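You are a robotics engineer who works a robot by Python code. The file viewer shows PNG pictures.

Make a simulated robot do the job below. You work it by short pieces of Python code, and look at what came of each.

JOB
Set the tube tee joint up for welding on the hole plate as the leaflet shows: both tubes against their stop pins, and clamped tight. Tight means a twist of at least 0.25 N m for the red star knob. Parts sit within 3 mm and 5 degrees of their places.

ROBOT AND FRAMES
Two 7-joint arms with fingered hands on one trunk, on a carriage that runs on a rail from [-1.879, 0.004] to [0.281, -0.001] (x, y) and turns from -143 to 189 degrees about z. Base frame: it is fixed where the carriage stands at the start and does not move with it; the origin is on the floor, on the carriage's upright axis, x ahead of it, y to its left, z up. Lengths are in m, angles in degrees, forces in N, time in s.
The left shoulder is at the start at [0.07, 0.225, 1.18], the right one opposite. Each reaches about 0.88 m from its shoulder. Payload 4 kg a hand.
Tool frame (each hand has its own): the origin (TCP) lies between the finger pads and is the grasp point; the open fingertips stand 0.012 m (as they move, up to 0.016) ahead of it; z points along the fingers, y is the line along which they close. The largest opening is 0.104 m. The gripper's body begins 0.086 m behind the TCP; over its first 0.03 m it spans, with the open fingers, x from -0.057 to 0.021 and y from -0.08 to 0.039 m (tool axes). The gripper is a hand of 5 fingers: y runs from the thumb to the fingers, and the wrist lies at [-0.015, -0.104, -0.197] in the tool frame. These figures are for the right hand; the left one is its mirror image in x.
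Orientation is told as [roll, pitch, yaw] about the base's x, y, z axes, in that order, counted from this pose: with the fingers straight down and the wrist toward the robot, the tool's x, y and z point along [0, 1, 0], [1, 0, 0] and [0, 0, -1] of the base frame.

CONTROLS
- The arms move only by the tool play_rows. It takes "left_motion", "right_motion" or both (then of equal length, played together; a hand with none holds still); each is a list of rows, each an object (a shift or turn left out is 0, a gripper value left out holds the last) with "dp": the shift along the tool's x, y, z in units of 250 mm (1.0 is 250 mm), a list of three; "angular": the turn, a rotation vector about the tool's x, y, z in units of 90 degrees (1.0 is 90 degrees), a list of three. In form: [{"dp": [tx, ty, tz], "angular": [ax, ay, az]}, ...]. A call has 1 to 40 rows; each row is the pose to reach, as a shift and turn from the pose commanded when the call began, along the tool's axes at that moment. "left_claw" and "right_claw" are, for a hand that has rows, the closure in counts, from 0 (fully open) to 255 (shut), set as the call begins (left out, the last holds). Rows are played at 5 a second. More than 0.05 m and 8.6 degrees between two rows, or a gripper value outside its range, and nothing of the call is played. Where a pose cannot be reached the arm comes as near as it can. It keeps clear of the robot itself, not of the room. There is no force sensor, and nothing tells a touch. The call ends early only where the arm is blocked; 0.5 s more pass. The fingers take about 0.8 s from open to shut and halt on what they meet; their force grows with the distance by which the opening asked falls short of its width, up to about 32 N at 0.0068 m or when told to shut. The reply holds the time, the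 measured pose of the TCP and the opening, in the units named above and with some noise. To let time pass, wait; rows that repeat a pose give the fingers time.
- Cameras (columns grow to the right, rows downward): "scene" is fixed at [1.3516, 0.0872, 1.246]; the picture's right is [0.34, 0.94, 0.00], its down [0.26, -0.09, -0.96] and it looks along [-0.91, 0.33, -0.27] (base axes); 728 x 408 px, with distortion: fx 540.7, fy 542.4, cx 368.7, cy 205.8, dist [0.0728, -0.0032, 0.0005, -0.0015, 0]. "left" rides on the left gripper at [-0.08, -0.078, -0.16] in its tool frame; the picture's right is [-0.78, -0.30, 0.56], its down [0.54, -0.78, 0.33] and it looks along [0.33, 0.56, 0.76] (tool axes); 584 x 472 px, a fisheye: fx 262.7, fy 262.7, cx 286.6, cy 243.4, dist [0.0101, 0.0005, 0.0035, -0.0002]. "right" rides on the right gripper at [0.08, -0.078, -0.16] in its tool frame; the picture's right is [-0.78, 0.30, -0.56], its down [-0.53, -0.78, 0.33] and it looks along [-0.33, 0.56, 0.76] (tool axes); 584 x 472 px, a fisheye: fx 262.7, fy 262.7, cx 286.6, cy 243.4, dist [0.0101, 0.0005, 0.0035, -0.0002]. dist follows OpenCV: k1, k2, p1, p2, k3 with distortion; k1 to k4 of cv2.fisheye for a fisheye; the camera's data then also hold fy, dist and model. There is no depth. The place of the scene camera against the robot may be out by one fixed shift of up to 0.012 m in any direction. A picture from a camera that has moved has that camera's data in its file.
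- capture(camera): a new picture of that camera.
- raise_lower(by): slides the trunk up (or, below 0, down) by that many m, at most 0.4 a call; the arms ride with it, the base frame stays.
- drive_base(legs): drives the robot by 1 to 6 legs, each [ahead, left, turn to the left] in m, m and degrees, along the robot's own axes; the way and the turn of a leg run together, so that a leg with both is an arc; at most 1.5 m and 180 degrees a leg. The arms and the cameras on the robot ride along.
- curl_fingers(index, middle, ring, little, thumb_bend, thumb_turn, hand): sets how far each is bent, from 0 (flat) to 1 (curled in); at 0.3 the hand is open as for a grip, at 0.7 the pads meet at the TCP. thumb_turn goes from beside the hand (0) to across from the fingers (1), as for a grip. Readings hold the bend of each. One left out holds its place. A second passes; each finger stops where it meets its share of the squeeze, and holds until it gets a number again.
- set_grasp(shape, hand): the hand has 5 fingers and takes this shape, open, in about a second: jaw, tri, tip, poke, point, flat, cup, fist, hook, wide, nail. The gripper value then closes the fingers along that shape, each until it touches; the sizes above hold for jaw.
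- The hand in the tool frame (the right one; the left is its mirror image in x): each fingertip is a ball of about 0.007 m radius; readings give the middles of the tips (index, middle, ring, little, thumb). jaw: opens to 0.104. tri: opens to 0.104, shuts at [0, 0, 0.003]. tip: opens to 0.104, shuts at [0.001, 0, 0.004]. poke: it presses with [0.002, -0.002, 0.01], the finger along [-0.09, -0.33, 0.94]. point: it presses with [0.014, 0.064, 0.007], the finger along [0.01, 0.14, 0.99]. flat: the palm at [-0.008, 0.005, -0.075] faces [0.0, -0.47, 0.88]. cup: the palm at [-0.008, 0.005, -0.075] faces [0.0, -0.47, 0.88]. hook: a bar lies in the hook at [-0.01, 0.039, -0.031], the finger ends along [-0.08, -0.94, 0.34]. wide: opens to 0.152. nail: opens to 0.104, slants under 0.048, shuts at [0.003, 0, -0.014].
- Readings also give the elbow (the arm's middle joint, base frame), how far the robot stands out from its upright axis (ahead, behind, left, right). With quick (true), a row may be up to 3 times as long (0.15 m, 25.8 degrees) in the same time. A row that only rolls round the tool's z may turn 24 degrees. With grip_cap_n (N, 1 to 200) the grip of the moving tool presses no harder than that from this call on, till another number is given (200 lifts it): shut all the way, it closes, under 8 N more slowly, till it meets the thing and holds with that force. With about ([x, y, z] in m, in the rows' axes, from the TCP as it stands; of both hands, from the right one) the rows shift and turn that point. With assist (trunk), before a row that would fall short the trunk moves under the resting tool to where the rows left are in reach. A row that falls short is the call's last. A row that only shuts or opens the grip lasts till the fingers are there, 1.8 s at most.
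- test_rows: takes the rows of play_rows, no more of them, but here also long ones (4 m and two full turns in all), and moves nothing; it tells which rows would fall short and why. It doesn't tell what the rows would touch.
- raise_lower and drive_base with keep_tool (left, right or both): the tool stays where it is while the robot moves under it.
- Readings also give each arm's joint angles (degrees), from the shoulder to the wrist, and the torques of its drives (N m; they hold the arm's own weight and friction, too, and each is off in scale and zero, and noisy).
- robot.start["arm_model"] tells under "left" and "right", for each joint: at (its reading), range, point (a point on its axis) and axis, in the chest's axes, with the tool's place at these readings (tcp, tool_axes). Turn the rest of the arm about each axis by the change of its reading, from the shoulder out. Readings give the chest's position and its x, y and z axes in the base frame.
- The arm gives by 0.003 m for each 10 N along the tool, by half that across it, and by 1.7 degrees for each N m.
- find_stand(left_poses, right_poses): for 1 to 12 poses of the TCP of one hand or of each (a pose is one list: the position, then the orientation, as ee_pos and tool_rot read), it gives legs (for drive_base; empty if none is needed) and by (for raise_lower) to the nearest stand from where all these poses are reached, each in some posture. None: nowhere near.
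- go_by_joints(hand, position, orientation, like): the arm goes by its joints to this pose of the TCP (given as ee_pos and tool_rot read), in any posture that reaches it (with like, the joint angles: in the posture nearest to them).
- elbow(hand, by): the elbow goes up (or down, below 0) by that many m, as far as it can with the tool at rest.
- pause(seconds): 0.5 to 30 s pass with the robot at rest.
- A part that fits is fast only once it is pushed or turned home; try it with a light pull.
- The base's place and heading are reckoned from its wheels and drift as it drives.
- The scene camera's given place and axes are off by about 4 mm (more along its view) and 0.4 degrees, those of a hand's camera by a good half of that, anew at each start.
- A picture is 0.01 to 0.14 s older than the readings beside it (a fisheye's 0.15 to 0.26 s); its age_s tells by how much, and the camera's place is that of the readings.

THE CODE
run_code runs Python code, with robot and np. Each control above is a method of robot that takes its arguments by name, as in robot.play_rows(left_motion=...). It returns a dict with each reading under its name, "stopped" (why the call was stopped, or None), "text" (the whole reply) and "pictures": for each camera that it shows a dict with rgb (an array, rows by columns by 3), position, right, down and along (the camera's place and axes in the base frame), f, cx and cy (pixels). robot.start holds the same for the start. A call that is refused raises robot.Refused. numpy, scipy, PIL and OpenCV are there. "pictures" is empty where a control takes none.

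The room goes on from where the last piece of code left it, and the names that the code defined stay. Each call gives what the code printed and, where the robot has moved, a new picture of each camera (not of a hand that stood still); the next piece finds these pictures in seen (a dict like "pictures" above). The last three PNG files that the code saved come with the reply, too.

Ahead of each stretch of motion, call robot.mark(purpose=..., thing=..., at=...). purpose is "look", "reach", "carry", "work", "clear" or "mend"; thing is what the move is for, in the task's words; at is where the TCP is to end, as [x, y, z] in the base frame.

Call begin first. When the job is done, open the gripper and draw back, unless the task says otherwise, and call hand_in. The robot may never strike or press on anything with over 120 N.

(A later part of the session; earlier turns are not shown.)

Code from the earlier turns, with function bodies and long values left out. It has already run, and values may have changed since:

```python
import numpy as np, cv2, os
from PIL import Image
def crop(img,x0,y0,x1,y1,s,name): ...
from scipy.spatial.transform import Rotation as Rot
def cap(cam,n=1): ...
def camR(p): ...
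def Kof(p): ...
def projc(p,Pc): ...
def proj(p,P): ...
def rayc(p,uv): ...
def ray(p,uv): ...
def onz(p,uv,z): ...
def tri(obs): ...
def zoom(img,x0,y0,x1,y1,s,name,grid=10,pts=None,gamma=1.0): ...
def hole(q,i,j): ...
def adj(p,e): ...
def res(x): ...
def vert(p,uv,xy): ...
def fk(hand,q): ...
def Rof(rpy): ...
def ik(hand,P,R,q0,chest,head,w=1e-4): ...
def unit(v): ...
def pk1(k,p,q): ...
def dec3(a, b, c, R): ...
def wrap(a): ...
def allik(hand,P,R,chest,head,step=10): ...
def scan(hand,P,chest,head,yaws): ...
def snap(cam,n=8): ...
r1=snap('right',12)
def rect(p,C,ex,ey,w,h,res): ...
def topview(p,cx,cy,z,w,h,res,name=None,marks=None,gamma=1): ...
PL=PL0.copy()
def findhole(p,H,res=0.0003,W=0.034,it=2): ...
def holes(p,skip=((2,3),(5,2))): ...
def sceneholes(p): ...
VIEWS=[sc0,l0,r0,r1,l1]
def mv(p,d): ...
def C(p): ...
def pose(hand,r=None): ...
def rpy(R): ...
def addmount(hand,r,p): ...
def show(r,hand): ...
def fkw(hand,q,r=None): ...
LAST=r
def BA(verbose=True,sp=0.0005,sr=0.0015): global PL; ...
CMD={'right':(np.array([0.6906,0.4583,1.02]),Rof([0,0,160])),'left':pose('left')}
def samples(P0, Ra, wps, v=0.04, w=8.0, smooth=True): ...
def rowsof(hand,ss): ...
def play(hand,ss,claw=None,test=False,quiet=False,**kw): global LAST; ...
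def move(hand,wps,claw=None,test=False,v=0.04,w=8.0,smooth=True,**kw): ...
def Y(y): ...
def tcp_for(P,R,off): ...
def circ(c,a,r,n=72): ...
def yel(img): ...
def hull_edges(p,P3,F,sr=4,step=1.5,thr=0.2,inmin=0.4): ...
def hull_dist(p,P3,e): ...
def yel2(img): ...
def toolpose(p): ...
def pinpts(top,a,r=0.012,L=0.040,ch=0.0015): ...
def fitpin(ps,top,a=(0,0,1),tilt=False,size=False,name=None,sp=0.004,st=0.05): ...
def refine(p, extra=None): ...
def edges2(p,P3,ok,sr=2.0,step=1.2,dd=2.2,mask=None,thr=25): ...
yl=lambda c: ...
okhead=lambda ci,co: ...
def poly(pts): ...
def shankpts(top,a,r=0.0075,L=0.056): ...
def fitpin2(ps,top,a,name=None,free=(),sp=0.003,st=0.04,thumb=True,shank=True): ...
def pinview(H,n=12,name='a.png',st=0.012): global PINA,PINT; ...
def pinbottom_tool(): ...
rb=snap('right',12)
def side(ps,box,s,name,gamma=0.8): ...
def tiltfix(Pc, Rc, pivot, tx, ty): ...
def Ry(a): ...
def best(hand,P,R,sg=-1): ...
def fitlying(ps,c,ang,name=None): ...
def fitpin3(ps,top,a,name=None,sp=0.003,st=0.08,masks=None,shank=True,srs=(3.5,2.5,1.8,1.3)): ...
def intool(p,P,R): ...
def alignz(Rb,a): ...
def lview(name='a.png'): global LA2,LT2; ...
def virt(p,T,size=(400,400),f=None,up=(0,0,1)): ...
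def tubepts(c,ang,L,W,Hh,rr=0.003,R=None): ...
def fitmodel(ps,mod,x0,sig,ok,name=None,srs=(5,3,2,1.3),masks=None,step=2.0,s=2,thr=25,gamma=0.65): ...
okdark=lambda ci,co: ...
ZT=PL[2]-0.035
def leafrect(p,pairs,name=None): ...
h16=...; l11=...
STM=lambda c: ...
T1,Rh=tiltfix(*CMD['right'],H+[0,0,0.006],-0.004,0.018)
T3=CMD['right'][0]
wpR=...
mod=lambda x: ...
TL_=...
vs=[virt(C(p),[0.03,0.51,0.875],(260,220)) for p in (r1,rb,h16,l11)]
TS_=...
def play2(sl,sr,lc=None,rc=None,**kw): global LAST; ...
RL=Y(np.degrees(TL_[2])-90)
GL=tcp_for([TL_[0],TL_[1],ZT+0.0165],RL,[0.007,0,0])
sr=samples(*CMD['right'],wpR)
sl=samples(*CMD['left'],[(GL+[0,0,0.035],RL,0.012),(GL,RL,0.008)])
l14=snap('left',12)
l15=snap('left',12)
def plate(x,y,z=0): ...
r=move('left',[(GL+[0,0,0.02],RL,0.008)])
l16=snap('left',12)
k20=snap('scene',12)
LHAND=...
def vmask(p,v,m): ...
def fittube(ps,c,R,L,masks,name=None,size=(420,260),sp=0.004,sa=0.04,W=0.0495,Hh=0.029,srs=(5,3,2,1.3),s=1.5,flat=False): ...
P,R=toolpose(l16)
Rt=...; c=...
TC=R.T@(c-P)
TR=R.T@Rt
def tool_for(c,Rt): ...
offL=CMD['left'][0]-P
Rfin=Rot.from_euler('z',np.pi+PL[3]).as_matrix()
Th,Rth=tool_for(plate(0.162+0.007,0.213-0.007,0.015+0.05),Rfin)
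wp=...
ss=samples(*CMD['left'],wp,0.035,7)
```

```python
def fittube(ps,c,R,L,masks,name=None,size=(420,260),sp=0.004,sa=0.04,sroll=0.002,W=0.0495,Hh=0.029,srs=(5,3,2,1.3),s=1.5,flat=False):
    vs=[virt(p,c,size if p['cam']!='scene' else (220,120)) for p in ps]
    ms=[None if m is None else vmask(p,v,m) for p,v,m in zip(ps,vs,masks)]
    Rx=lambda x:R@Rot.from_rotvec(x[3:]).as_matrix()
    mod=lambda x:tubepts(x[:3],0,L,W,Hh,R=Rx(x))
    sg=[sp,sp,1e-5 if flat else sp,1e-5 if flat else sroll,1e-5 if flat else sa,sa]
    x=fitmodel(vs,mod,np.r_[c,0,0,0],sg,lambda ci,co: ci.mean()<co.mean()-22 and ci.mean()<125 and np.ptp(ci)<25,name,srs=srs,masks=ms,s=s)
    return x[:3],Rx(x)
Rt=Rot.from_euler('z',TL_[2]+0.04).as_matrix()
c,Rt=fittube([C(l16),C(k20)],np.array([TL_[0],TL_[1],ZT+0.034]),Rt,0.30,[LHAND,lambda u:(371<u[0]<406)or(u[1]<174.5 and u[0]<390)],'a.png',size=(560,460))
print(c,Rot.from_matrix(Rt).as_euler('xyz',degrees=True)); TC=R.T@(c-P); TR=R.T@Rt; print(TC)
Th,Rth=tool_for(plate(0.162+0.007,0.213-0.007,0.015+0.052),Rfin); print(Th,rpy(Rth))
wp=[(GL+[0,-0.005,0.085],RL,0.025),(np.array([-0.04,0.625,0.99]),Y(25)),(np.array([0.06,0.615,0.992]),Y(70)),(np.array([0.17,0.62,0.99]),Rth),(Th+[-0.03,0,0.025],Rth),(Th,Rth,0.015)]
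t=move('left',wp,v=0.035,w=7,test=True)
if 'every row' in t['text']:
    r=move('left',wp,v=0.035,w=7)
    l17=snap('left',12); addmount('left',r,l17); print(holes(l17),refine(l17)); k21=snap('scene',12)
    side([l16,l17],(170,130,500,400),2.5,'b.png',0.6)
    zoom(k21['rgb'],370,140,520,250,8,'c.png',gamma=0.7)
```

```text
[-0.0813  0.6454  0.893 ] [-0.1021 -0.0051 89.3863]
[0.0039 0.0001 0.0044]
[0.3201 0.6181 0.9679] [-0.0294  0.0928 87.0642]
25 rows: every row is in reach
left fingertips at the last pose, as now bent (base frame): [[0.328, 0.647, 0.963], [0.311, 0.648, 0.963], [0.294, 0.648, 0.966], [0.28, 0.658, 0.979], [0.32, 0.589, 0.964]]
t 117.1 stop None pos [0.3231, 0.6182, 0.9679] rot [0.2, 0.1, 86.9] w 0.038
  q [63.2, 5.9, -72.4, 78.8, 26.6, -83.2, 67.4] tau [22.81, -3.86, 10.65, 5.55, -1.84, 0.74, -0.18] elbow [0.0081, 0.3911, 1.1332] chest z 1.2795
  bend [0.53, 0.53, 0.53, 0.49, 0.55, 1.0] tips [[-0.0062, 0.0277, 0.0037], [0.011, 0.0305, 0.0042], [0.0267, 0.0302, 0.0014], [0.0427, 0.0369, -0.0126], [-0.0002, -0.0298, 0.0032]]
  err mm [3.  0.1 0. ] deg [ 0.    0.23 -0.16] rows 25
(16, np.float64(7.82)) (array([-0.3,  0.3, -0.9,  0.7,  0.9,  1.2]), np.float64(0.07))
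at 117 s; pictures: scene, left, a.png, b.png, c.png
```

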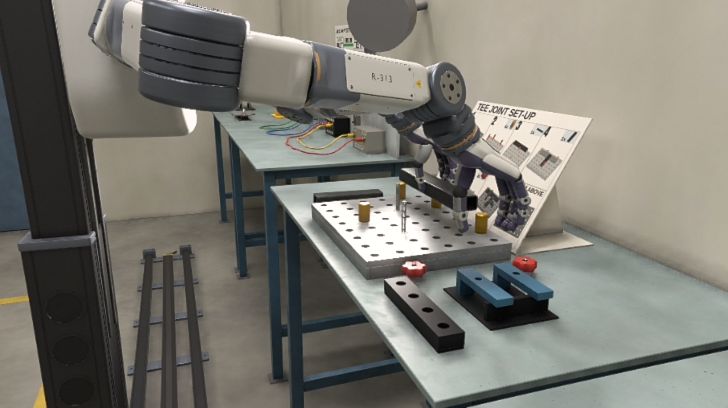

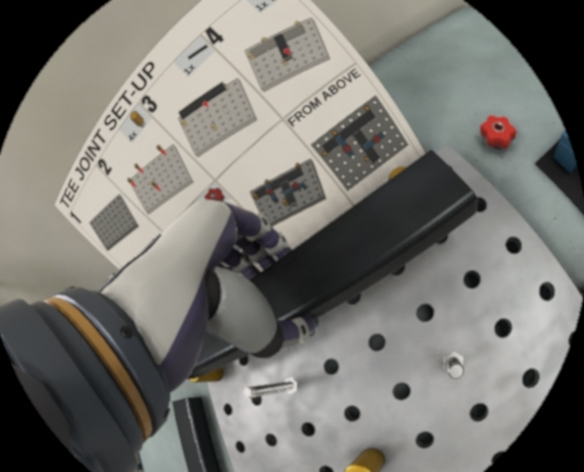

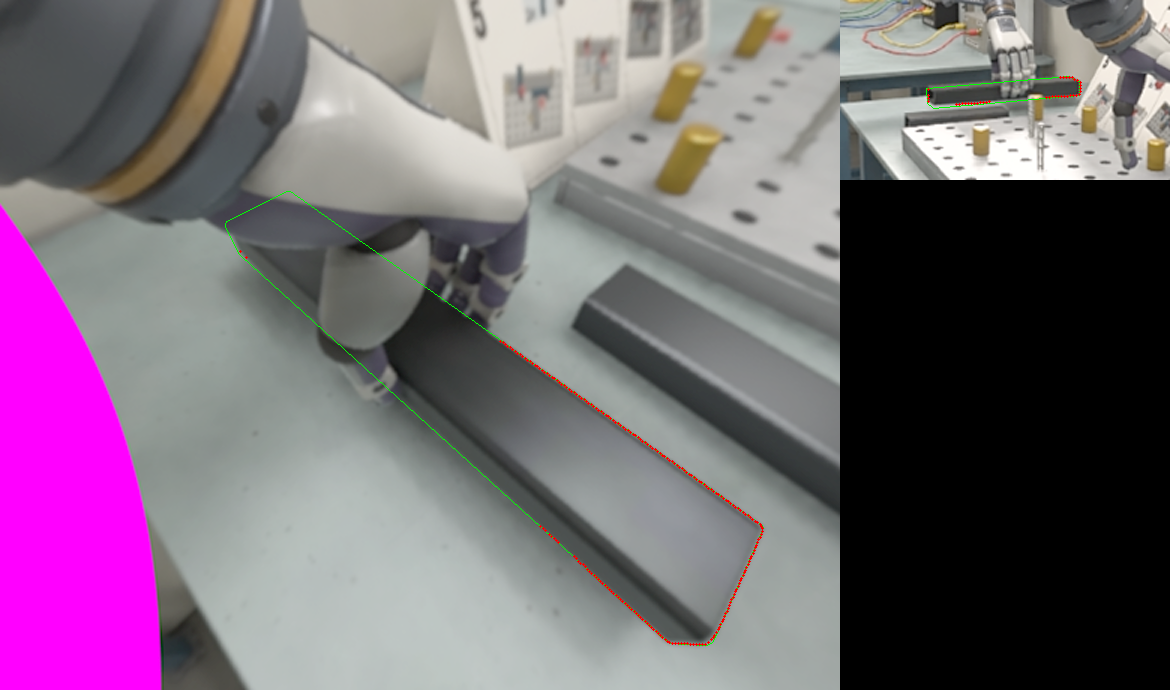

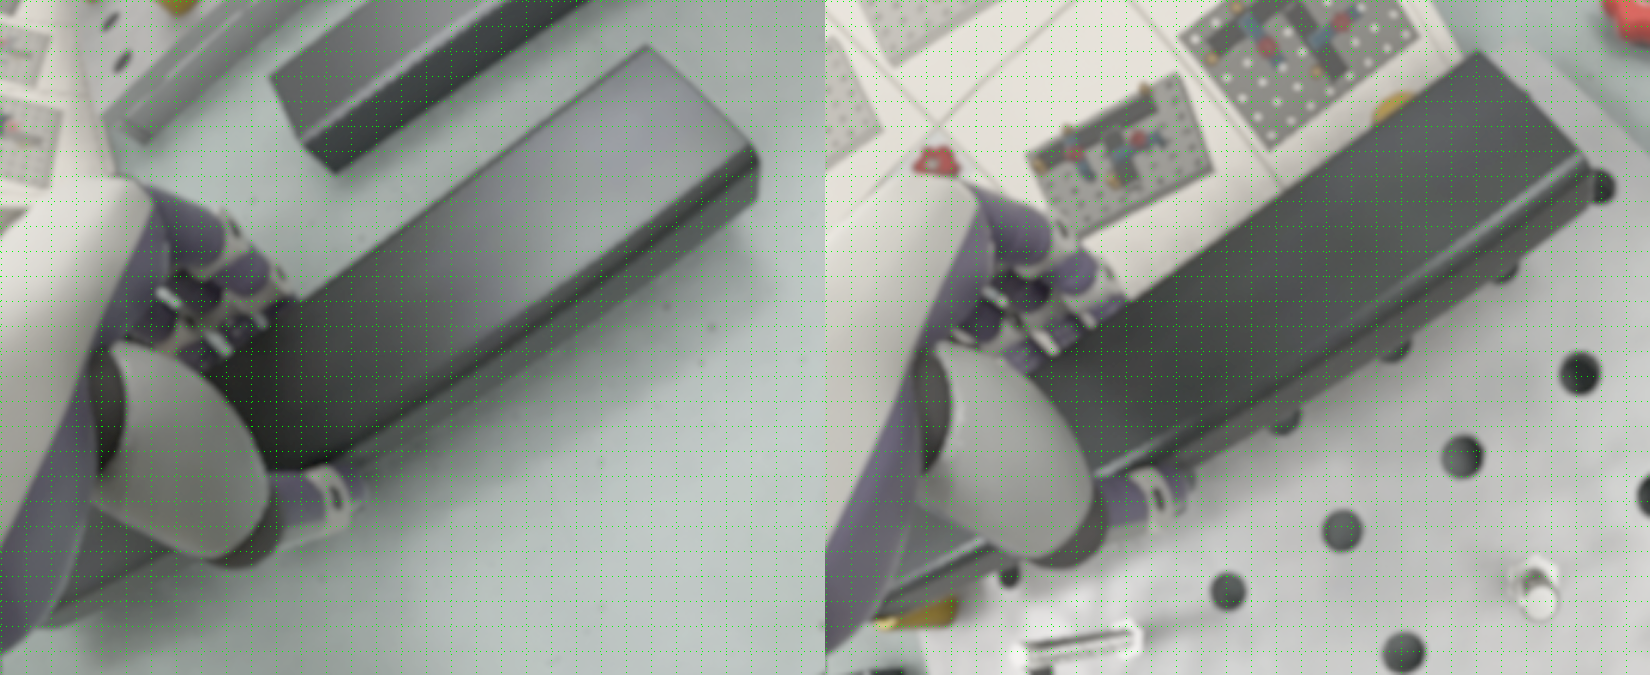

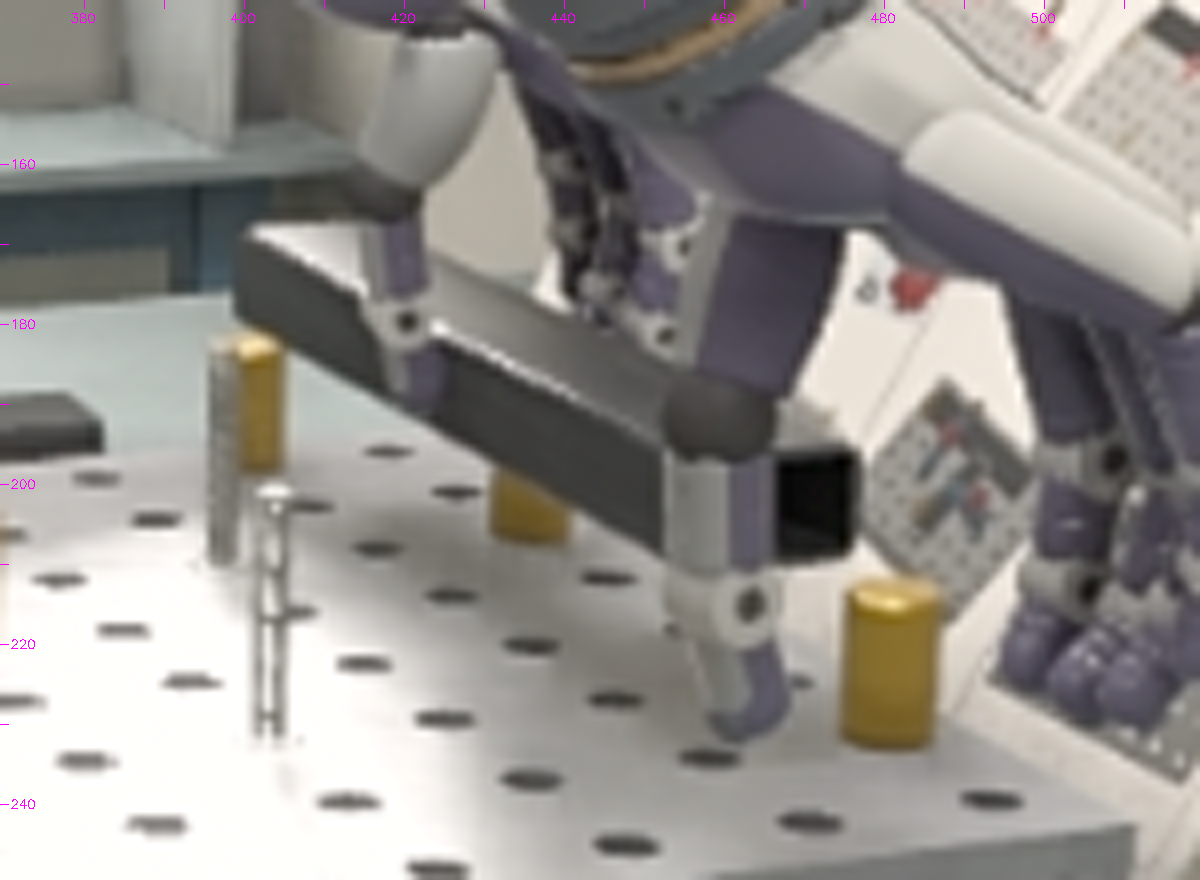

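```python
P,R=toolpose(l17); print(P,rpy(R),CMD['left'][0])
def inplate(X):
    c,s=np.cos(PL[3]),np.sin(PL[3]); d=np.array(X)-plate(0,0); return np.array([c*d[0]+s*d[1],-s*d[0]+c*d[1],d[2]])*1000
SM=lambda u:(413<u[0]<427) or (451<u[0]<468) or (u[0]>427 and u[1]<197 and u[0]<470 and u[1]<176+(u[0]-427)*0.5)
c,Rt=fittube([C(l17),C(k21)],P+R@TC,R@TR,0.30,[LHAND,SM],'a.png',size=(560,460),sroll=0.01)
print(inplate(c),Rot.from_matrix(Rfin.T@Rt).as_euler('xyz',degrees=True),'in tool',R.T@(c-P))
for s in(1,-1): print('end',inplate(c+s*0.15*Rt[:,0]))
TC=R.T@(c-P); TR=R.T@Rt
print('little tip',inplate(P+R@np.array(r['left_fingertips'][3])))
```

```text
[0.3225 0.6185 0.9682] [ 0.0954 -0.0086 86.9338] [0.3201 0.6181 0.9679]
[171.2403 208.0958  64.0612] [ 0.433   1.2031 -1.9986] in tool [0.0042 0.0018 0.0077]
end [ 21.3646 213.3259  60.9117]
end [321.116  202.8656  67.2108]
little tip [134.5811 245.1148  84.4556]
at 117 s; pictures: a.png
```

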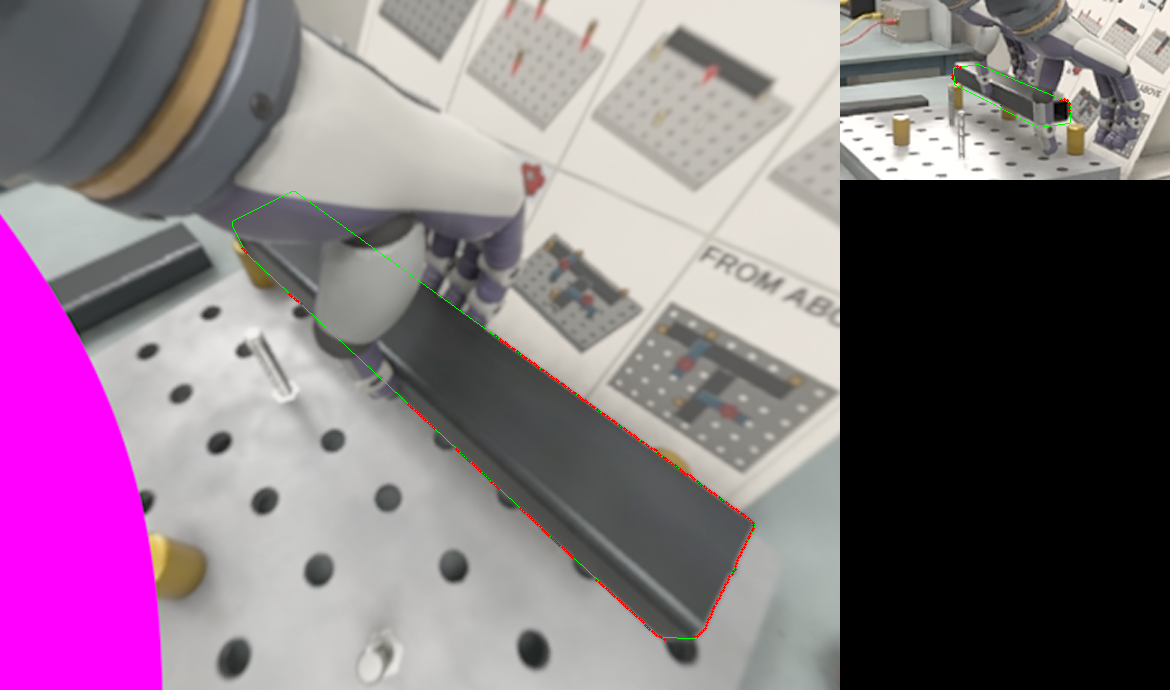

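```python
def boxedges(c,Rt,L=0.3,W=0.05,Hh=0.03,n=12):
    out=[]
    for sy in(1,-1):
        for sz in(1,-1): out+=[[x,sy*W/2,sz*Hh/2] for x in np.linspace(-L/2,L/2,n)]
    return np.array(out)@Rt.T+c
def fittube(ps,c,R,L,masks,name=None,size=(420,260),sp=0.004,sa=0.04,sroll=0.002,W=0.0495,Hh=0.029,sW=1e-5,srs=(5,3,2,1.3),s=1.5,flat=False,zs=3):
    vs=[virt(p,c,size) if p['cam']!='scene' else virt(p,c,(150*zs,90*zs),f=p['f']*zs) for p in ps]
    ms=[None if m is None else vmask(p,v,m) for p,v,m in zip(ps,vs,masks)]
    Rx=lambda x:R@Rot.from_rotvec(x[3:6]).as_matrix()
    mod=lambda x:tubepts(x[:3],0,L,x[6],x[7],R=Rx(x))
    sg=[sp,sp,1e-5 if flat else sp,1e-5 if flat else sroll,1e-5 if flat else sa,sa,sW,sW]
    x=fitmodel(vs,mod,np.r_[c,0,0,0,W,Hh],sg,lambda ci,co: ci.mean()<co.mean()-22 and ci.mean()<125 and np.ptp(ci)<25,name,srs=srs,masks=ms,s=s)
    if sW>1e-4: print('section',x[6:])
    return x[:3],Rx(x)
c0=P+R@np.array([0.004,0.0003,0.0044]); R0t=R@TR@Rot.from_euler('yz',[-1.2,1.0],degrees=True).as_matrix()
c,Rt=fittube([C(l17),C(k21)],c0,R0t,0.30,[LHAND,SM],'a.png',size=(480,460),sroll=0.01,sW=0.002,srs=(7,5,3.5,3))
print(inplate(c),Rot.from_matrix(Rfin.T@Rt).as_euler('xyz',degrees=True),'in tool',R.T@(c-P))
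for s in(1,-1): print('end',inplate(c+s*0.15*Rt[:,0]))
zoom(k21['rgb'],390,155,490,225,12,'c.png',gamma=0.7,pts=proj(C(k21),boxedges(c,Rt)))
```

```text
section [0.0491 0.0275]
[170.155  206.4427  67.793 ] [ 0.7359  0.9406 -1.891 ] in tool [0.0052 0.0001 0.004 ]
end [ 20.2569 211.3916  65.3307]
end [320.0531 201.4937  70.2553]
at 117 s; pictures: a.png, c.png
```

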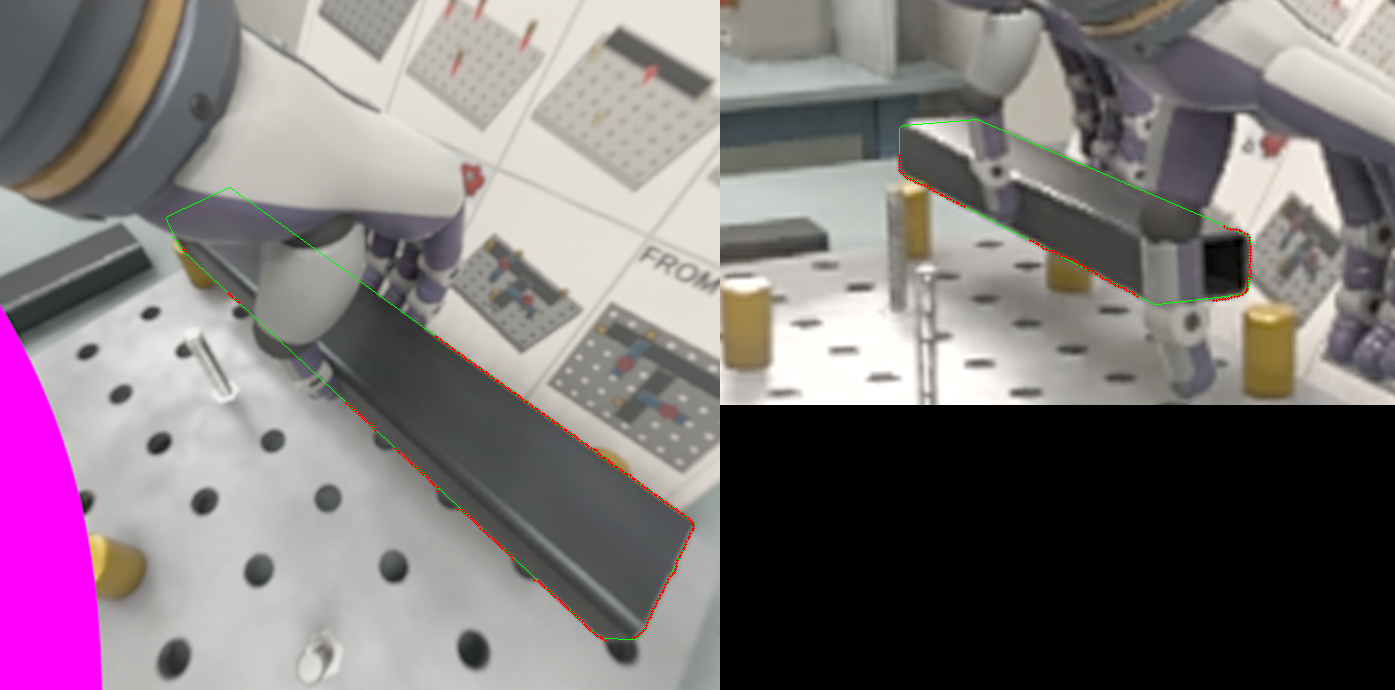

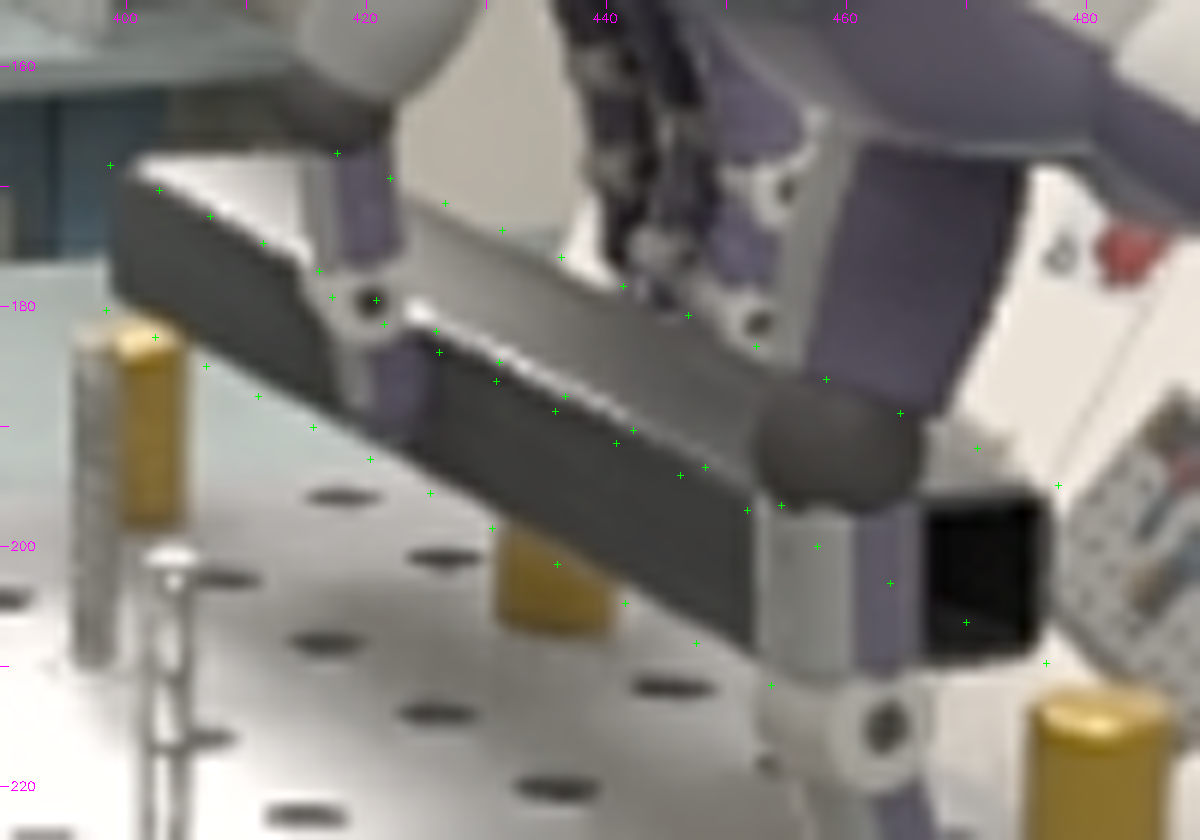

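```python
TC=R.T@(c-P); TR=R.T@Rt
Rcorr=CMD['left'][1]@R.T; offL=CMD['left'][0]-P
def cmd_for(x,y,z,Rf):
    Pw,Rw=tool_for(plate(x/1e3,y/1e3,z/1e3),Rf); return Pw+offL,Rcorr@Rw
wp=[(*cmd_for(168,207,58,Rfin),0.01),(*cmd_for(167,208,25,Rfin),0.012),(*cmd_for(166.5,208.5,16.5,Rfin),0.006),(*cmd_for(162.5,213.5,16,Rfin),0.003),(*cmd_for(160.7,214.3,15,Rfin),0.002),(*cmd_for(160.7,214.3,13.5,Rfin),0.002)]
r=move('left',wp,w=2)
l18=snap('left',12); addmount('left',r,l18); print(holes(l18),refine(l18)); k22=snap('scene',12)
P,R=toolpose(l18); print(P,rpy(R),CMD['left'][0])
SM=lambda u:(411<u[0]<427 and u[1]<215) or (451<u[0]<468)
c,Rt=fittube([C(l18),C(k22)],plate(0.162,0.213,0.015),Rfin,0.30,[LHAND,SM],'a.png',size=(480,460),sroll=0.01,W=0.0491,Hh=0.0277,srs=(5,3.5,3))
print(inplate(c),Rot.from_matrix(Rfin.T@Rt).as_euler('xyz',degrees=True),'in tool',R.T@(c-P))
for s in(1,-1): print('end',inplate(c+s*0.15*Rt[:,0]))
```

```text
t 119.7 stop None pos [0.3132, 0.6247, 0.9156] rot [0.9, -0.6, 88.8] w 0.0379
  q [59.5, 5.4, -74.7, 73.7, 22.4, -78.2, 69.5] tau [21.37, -1.57, 9.42, 4.16, -2.23, -0.19, -0.19] elbow [0.0075, 0.3794, 1.1114] chest z 1.2797
  bend [0.53, 0.53, 0.53, 0.49, 0.55, 1.0] tips [[-0.0062, 0.0277, 0.0037], [0.011, 0.0305, 0.0042], [0.0273, 0.0289, 0.0012], [0.0427, 0.0369, -0.0126], [-0.0002, -0.0298, 0.0032]]
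  err mm [ 2.5 -1.4  2.1] deg [-0.02 -0.03 -0.16] rows 12
(13, np.float64(7.89)) (array([0.9, 1. , 0. , 0.9, 0.2, 1.8]), np.float64(0.1))
[0.3143 0.6256 0.9155] [ 0.9907 -0.5904 88.8298] [0.3107 0.6261 0.9135]
[162.0984 212.6121  15.5619] [-0.157  -0.2557  0.1493] in tool [ 0.0049 -0.0006  0.0035]
end [ 12.1004 212.2214  16.2313]
end [312.0964 213.0029  14.8924]
at 120 s; pictures: scene, left, a.png
```

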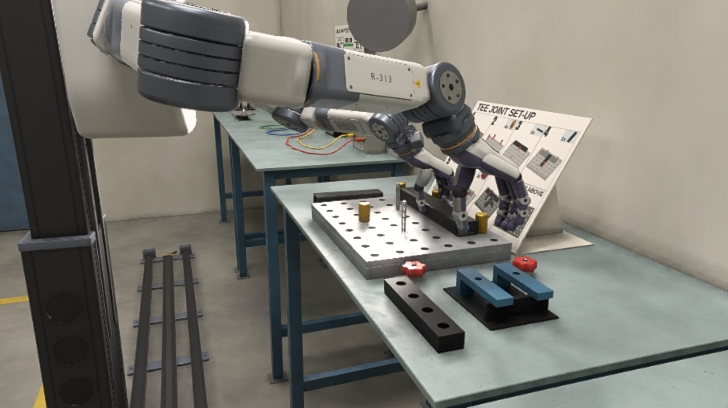

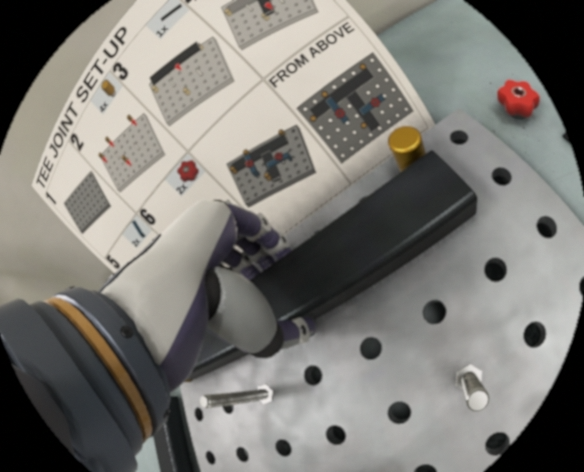

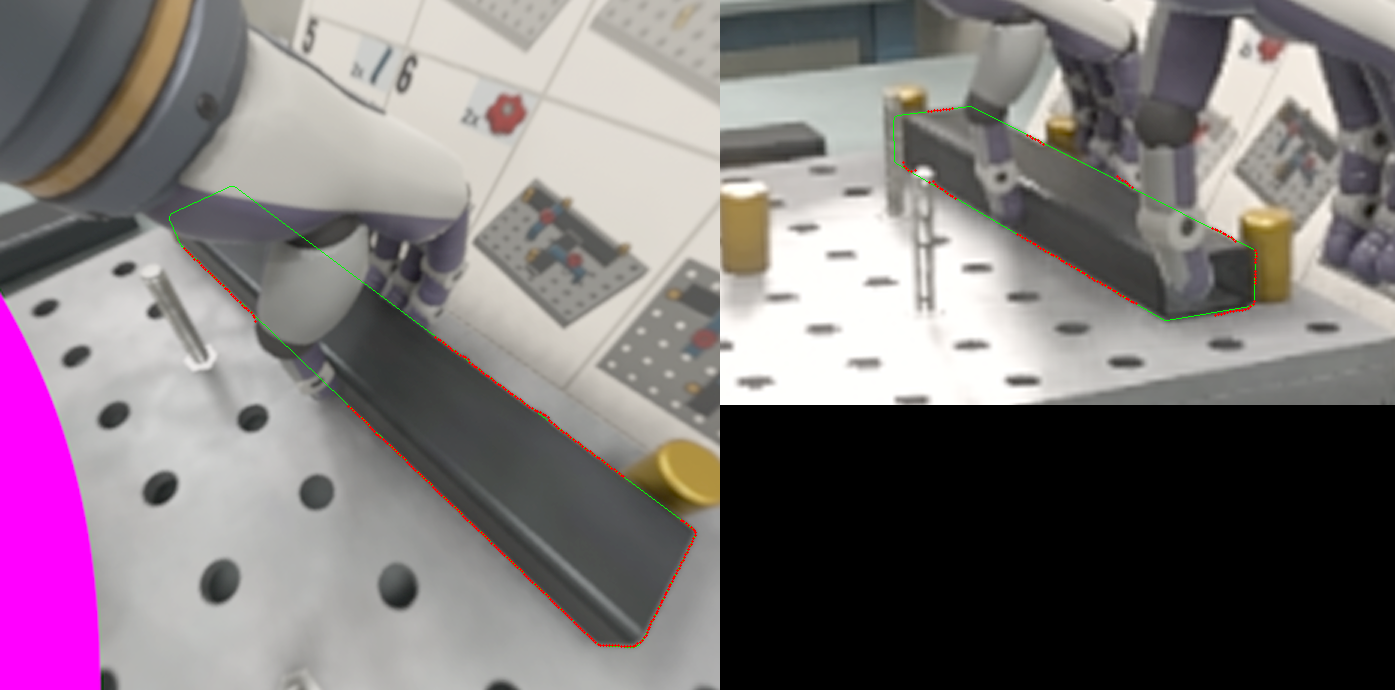

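```python
T2,R2=CMD['left']
r=play('left',[(T2+np.array([-0.0007,0.0008,0.0003]),R2),(T2+np.array([-0.0012,0.0015,0.0005]),R2)])
l19=snap('left',12); print(holes(l19),refine(l19)); k23=snap('scene',12)
P,R=toolpose(l19); print(P,rpy(R),CMD['left'][0])
c,Rt=fittube([C(l19),C(k23)],plate(0.162,0.213,0.015),Rfin,0.30,[LHAND,SM],None,size=(480,460),sroll=0.01,W=0.0491,Hh=0.0277,srs=(5,3.5,3))
print(inplate(c),Rot.from_matrix(Rfin.T@Rt).as_euler('xyz',degrees=True),'in tool',R.T@(c-P))
for s in(1,-1): print('end',inplate(c+s*0.15*Rt[:,0]))
RS=Y(np.degrees(TS_[2])-90); GS=tcp_for([TS_[0],TS_[1],ZT+0.0175],RS,[0.004,0,0]); print(GS)
```

```text
t 120.5 stop None pos [0.313, 0.6252, 0.9156] rot [0.8, -0.4, 88.7] w 0.0374
  q [59.6, 5.3, -74.7, 73.4, 22.5, -78.0, 69.3] tau [22.93, -1.12, 9.89, 3.29, -2.81, 0.11, -0.19] elbow [0.0077, 0.3846, 1.1114] chest z 1.2796
  bend [0.53, 0.53, 0.53, 0.49, 0.55, 1.0] tips [[-0.0062, 0.0277, 0.0037], [0.0098, 0.029, 0.0043], [0.0273, 0.0289, 0.0012], [0.0427, 0.0369, -0.0126], [-0.0002, -0.0298, 0.0032]]
  err mm [ 3.5 -2.4  1.6] deg [-0.22 -0.12 -0.26] rows 2
(13, np.float64(7.85)) (array([-0.2, -0.4,  0.7, -0.2,  0.5,  0.1]), np.float64(0.08))
[0.3141 0.6259 0.9153] [ 0.95   -0.3903 88.7588] [0.3095 0.6276 0.914 ]
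[162.063  212.6401  15.4848] [ 0.0621 -0.2843  0.159 ] in tool [ 0.0047 -0.0009  0.0034]
end [ 12.0654 212.2238  16.2292]
end [312.0606 213.0564  14.7405]
[0.0297 0.5083 0.879 ]
at 121 s; pictures: scene
```

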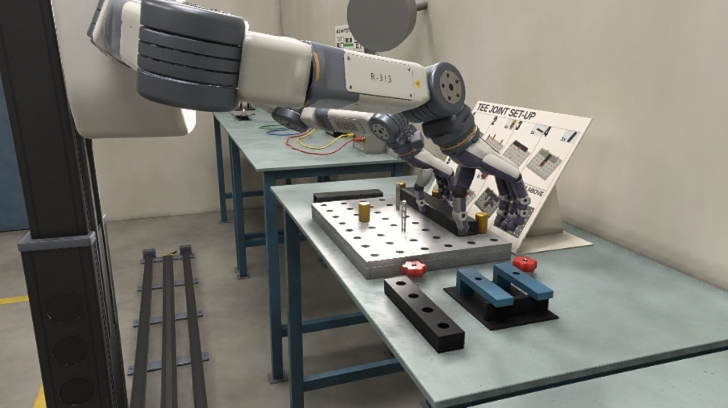

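```python
T3,R3=CMD['left']; T4=T3+[0.0022,-0.0018,0.001]
robot.mark(purpose='clear',thing='long tube',at=(T4+[0,0,0.06]).tolist())
r=play('left',[(T3+[0.001,-0.0008,0.0005],R3),(T4,R3),(T4,R3),(T4,R3)],claw=70,quiet=True); print(r['left_width'])
robot.mark(purpose='reach',thing='short tube',at=GS.tolist())
wp=[(T4+[0,0,0.045],R3,0.02),(T4+[-0.03,-0.012,0.082],Y(80)),(np.array([0.12,0.54,0.995]),Y(25)),(GS+[0.005,0.002,0.075],RS),(GS+[0,0,0.035],RS,0.025),(GS,RS,0.012)]
t=move('left',wp,test=True)
if 'every row' in t['text']:
    r=move('left',wp)
    l20=snap('left',12); addmount('left',r,l20); print(holes(l20),refine(l20)); P,R=toolpose(l20); print(P,rpy(R),'tube centre in tool',R.T@(np.array([TS_[0],TS_[1],ZT+0.015])-P))
    k24=snap('scene',12)
    c,Rt=fittube([C(l20),C(k24)],plate(0.162,0.213,0.015),Rfin,0.30,[LHAND,lambda u:451<u[0]<468],'a.png',size=(300,260),W=0.0491,Hh=0.0277,srs=(4,3),flat=True); print(inplate(c),Rot.from_matrix(Rfin.T@Rt).as_euler('xyz',degrees=True))
```

```text
err mm [-0.2 -0.9 -0.9] deg [0.08 0.17 0.05] rows 4
0.0761
21 rows: every row is in reach
left fingertips at the last pose, as now bent (base frame): [[0.075, 0.499, 0.874], [0.076, 0.516, 0.874], [0.077, 0.532, 0.878], [0.079, 0.548, 0.892], [-0.016, 0.512, 0.876]]
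t 126.9 stop None pos [0.0297, 0.5081, 0.8778] rot [0.1, -0.3, -3.9] w 0.0761
  q [48.9, 53.9, -66.9, 90.0, 101.7, -61.0, -68.7] tau [12.83, 4.96, 8.33, 2.87, 0.43, 0.39, -0.24] elbow [-0.2519, 0.273, 1.147] chest z 1.2809
  bend [0.41, 0.41, 0.41, 0.41, 0.41, 0.99] tips [[-0.0061, 0.0443, 0.0043], [0.0108, 0.0443, 0.0042], [0.0266, 0.0455, 0.0001], [0.0437, 0.0459, -0.0142], [-0.0004, -0.0466, 0.0025]]
  err mm [ 0.  -0.2 -1.2] deg [ 0.08 -0.31 -0.  ] rows 21
(5, np.float64(7.73)) (array([ 0.9,  0.6,  1.8,  0.9, -4.9,  1.5]), np.float64(0.11))
[0.031  0.5083 0.8802] [ 0.2122 -0.3837 -3.9194] tube centre in tool [ 0.004  -0.0014  0.0038]
[162.6624 213.104   15.0015] [-0.     -0.     -0.1409]
at 127 s; pictures: scene, left, a.png
```

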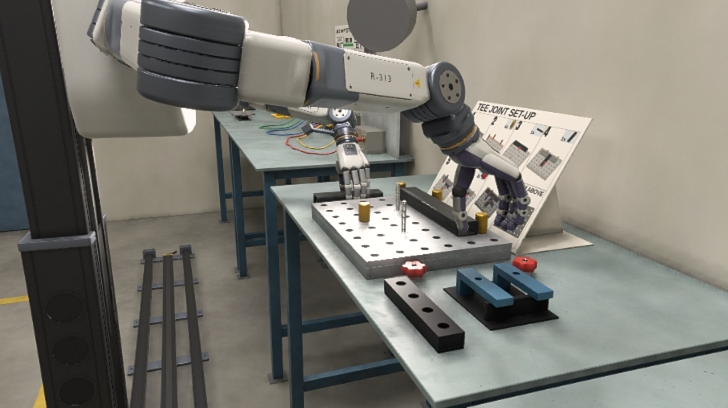

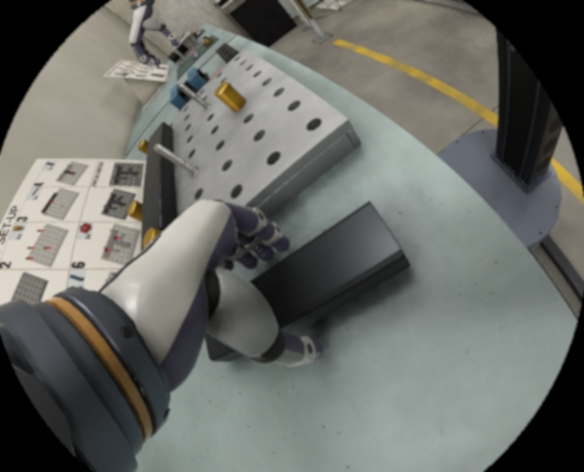

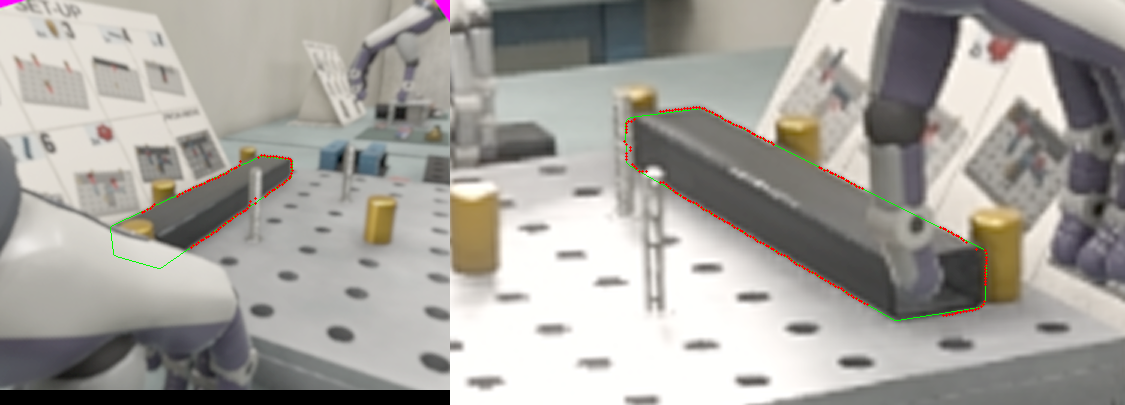

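```python
h20=snap('right',12); addmount('right',LAST,h20); print(holes(h20),refine(h20)); Pr,Rr=toolpose(h20); print(Pr,rpy(Rr))
def toolrect(p,P,R,x,res=0.00025):
    im,A,B=rect(p,P+R@np.array([x,0.0,-0.04]),R[:,1],-R[:,2],0.18,0.13,res); im=(255*(im/255.)**0.7).astype(np.uint8); ny,nx=im.shape[:2]
    for y in range(-80,90,10):
        X=int(y/1000/res+(nx-1)/2); im[::5,X]=(0,255,0); cv2.putText(im,str(y),(X-8,12),0,0.35,(255,0,255),1)
    for z in range(-100,30,10):
        Yy=int((z/1000+0.04)/res+(ny-1)/2); im[Yy,::5]=(0,255,0); cv2.putText(im,str(z),(2,Yy),0,0.35,(255,0,255),1)
    return im
Image.fromarray(np.hstack([toolrect(C(k24),Pr,Rr,0.006),toolrect(C(k24),Pr,Rr,-0.027)])).save('a.png')
Pl,Rl=toolpose(l17)
Image.fromarray(toolrect(C(k21),Pl,Rl,0.0)).save('b.png')
```

```text
(11, np.float64(7.97)) (array([-0.3,  1. , -0.4,  1. ,  0. , -0.3]), np.float64(0.11))
[0.6756 0.5202 0.9988] [-0.1724  0.007  90.2154]
at 127 s; pictures: a.png, b.png
```

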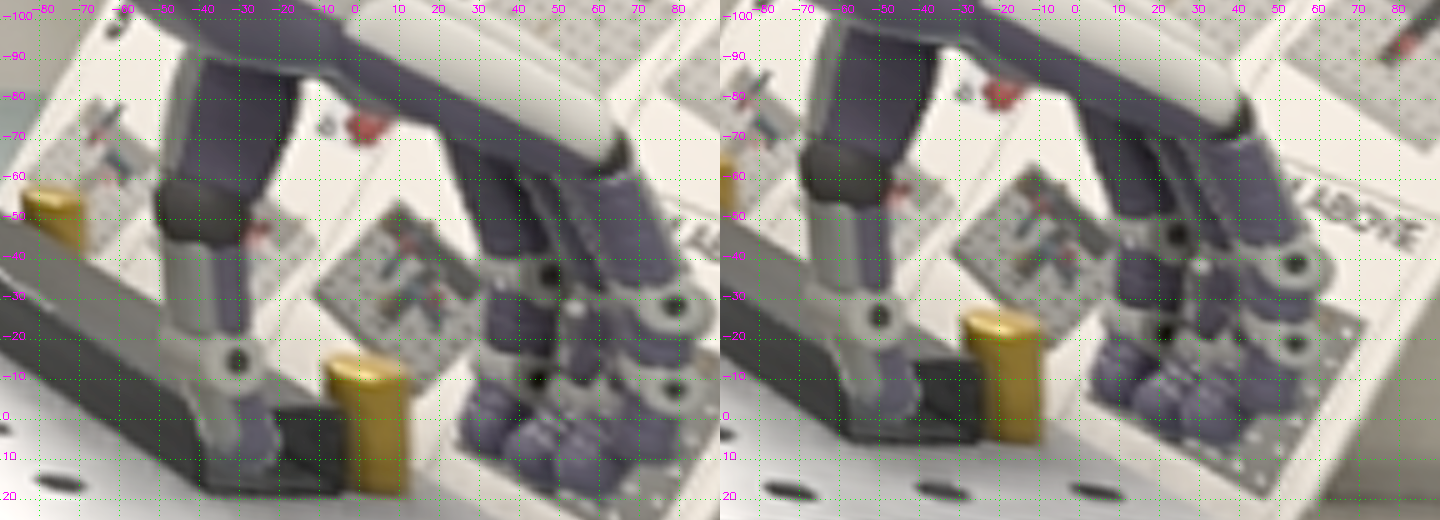

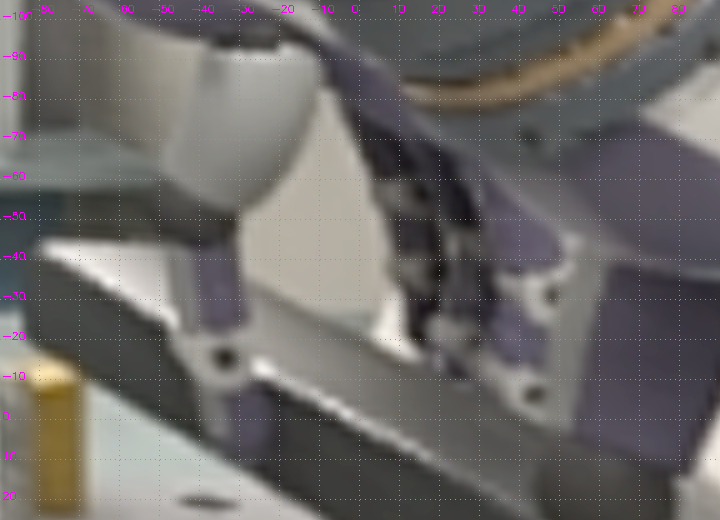

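```python
r=play('left',[(GS,RS)]*9,claw=255)
l21=snap('left',12)
robot.mark(purpose='carry',thing='short tube',at=plate(0.187,0.094,0.017).tolist())
r=move('left',[(GS+[0,0,0.045],RS,0.015)])
l22=snap('left',12); addmount('left',r,l22); print(holes(l22),refine(l22)); k25=snap('scene',12)
side([l20,l21,l22],(190,180,430,380),2.4,'b.png',0.6)
P,R=toolpose(l22); print(P,rpy(R),CMD['left'][0])
Rt=Rot.from_euler('z',TS_[2]+0.02).as_matrix()
c,Rt=fittube([C(l22),C(k25)],P+R@np.array([0.004,0,0.004]),Rt,0.18,[LHAND,lambda u:333<u[0]<372],'a.png',size=(400,360),W=0.0491,Hh=0.0277,srs=(6,4,3))
print(c,Rot.from_matrix(Rt).as_euler('xyz',degrees=True)); TC=R.T@(c-P); TR=R.T@Rt; print(TC)
```

```text
t 129.9 stop None pos [0.0296, 0.5082, 0.8782] rot [0.2, -0.2, -4.2] w 0.0374
  q [49.0, 53.9, -66.9, 90.0, 101.6, -61.1, -68.8] tau [12.7, 4.79, 8.04, 2.9, 0.66, 0.37, -0.04] elbow [-0.2519, 0.273, 1.147] chest z 1.2809
  bend [0.53, 0.54, 0.54, 0.57, 0.55, 1.0] tips [[-0.0057, 0.0285, 0.0048], [0.0109, 0.0292, 0.0044], [0.028, 0.0288, 0.0001], [0.0435, 0.0273, -0.0128], [-0.0008, -0.0305, 0.0029]]
  err mm [-0.1 -0.1 -0.8] deg [ 0.19 -0.21 -0.3 ] rows 9
t 131.4 stop None pos [0.0287, 0.5091, 0.9233] rot [0.1, 0.0, -3.9] w 0.0371
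  q [52.0, 56.1, -64.9, 94.4, 102.3, -64.7, -64.2] tau [15.61, 4.72, 10.48, 3.21, 1.0, 0.59, -0.18] elbow [-0.2598, 0.2718, 1.1626] chest z 1.2803
  bend [0.53, 0.54, 0.55, 0.58, 0.55, 1.0] tips [[-0.0049, 0.0293, 0.0049], [0.0123, 0.0275, 0.0041], [0.0267, 0.0288, -0.0001], [0.0433, 0.0252, -0.0124], [-0.0019, -0.0301, 0.0029]]
  err mm [-1.   0.8 -0.7] deg [ 0.1  -0.01 -0.  ] rows 5
(15, np.float64(8.15)) (array([-0.5, -0.6, -0.5, -0.9,  1.7, -1. ]), np.float64(0.07))
[0.0292 0.5087 0.9235] [ 0.0375 -0.076  -3.9335] [0.0297 0.5083 0.924 ]
[0.0283 0.512  0.9197] [ 0.013   0.8949 89.4474]
[ 0.0032 -0.0011  0.0038]
at 131 s; pictures: scene, left, b.png, a.png
```

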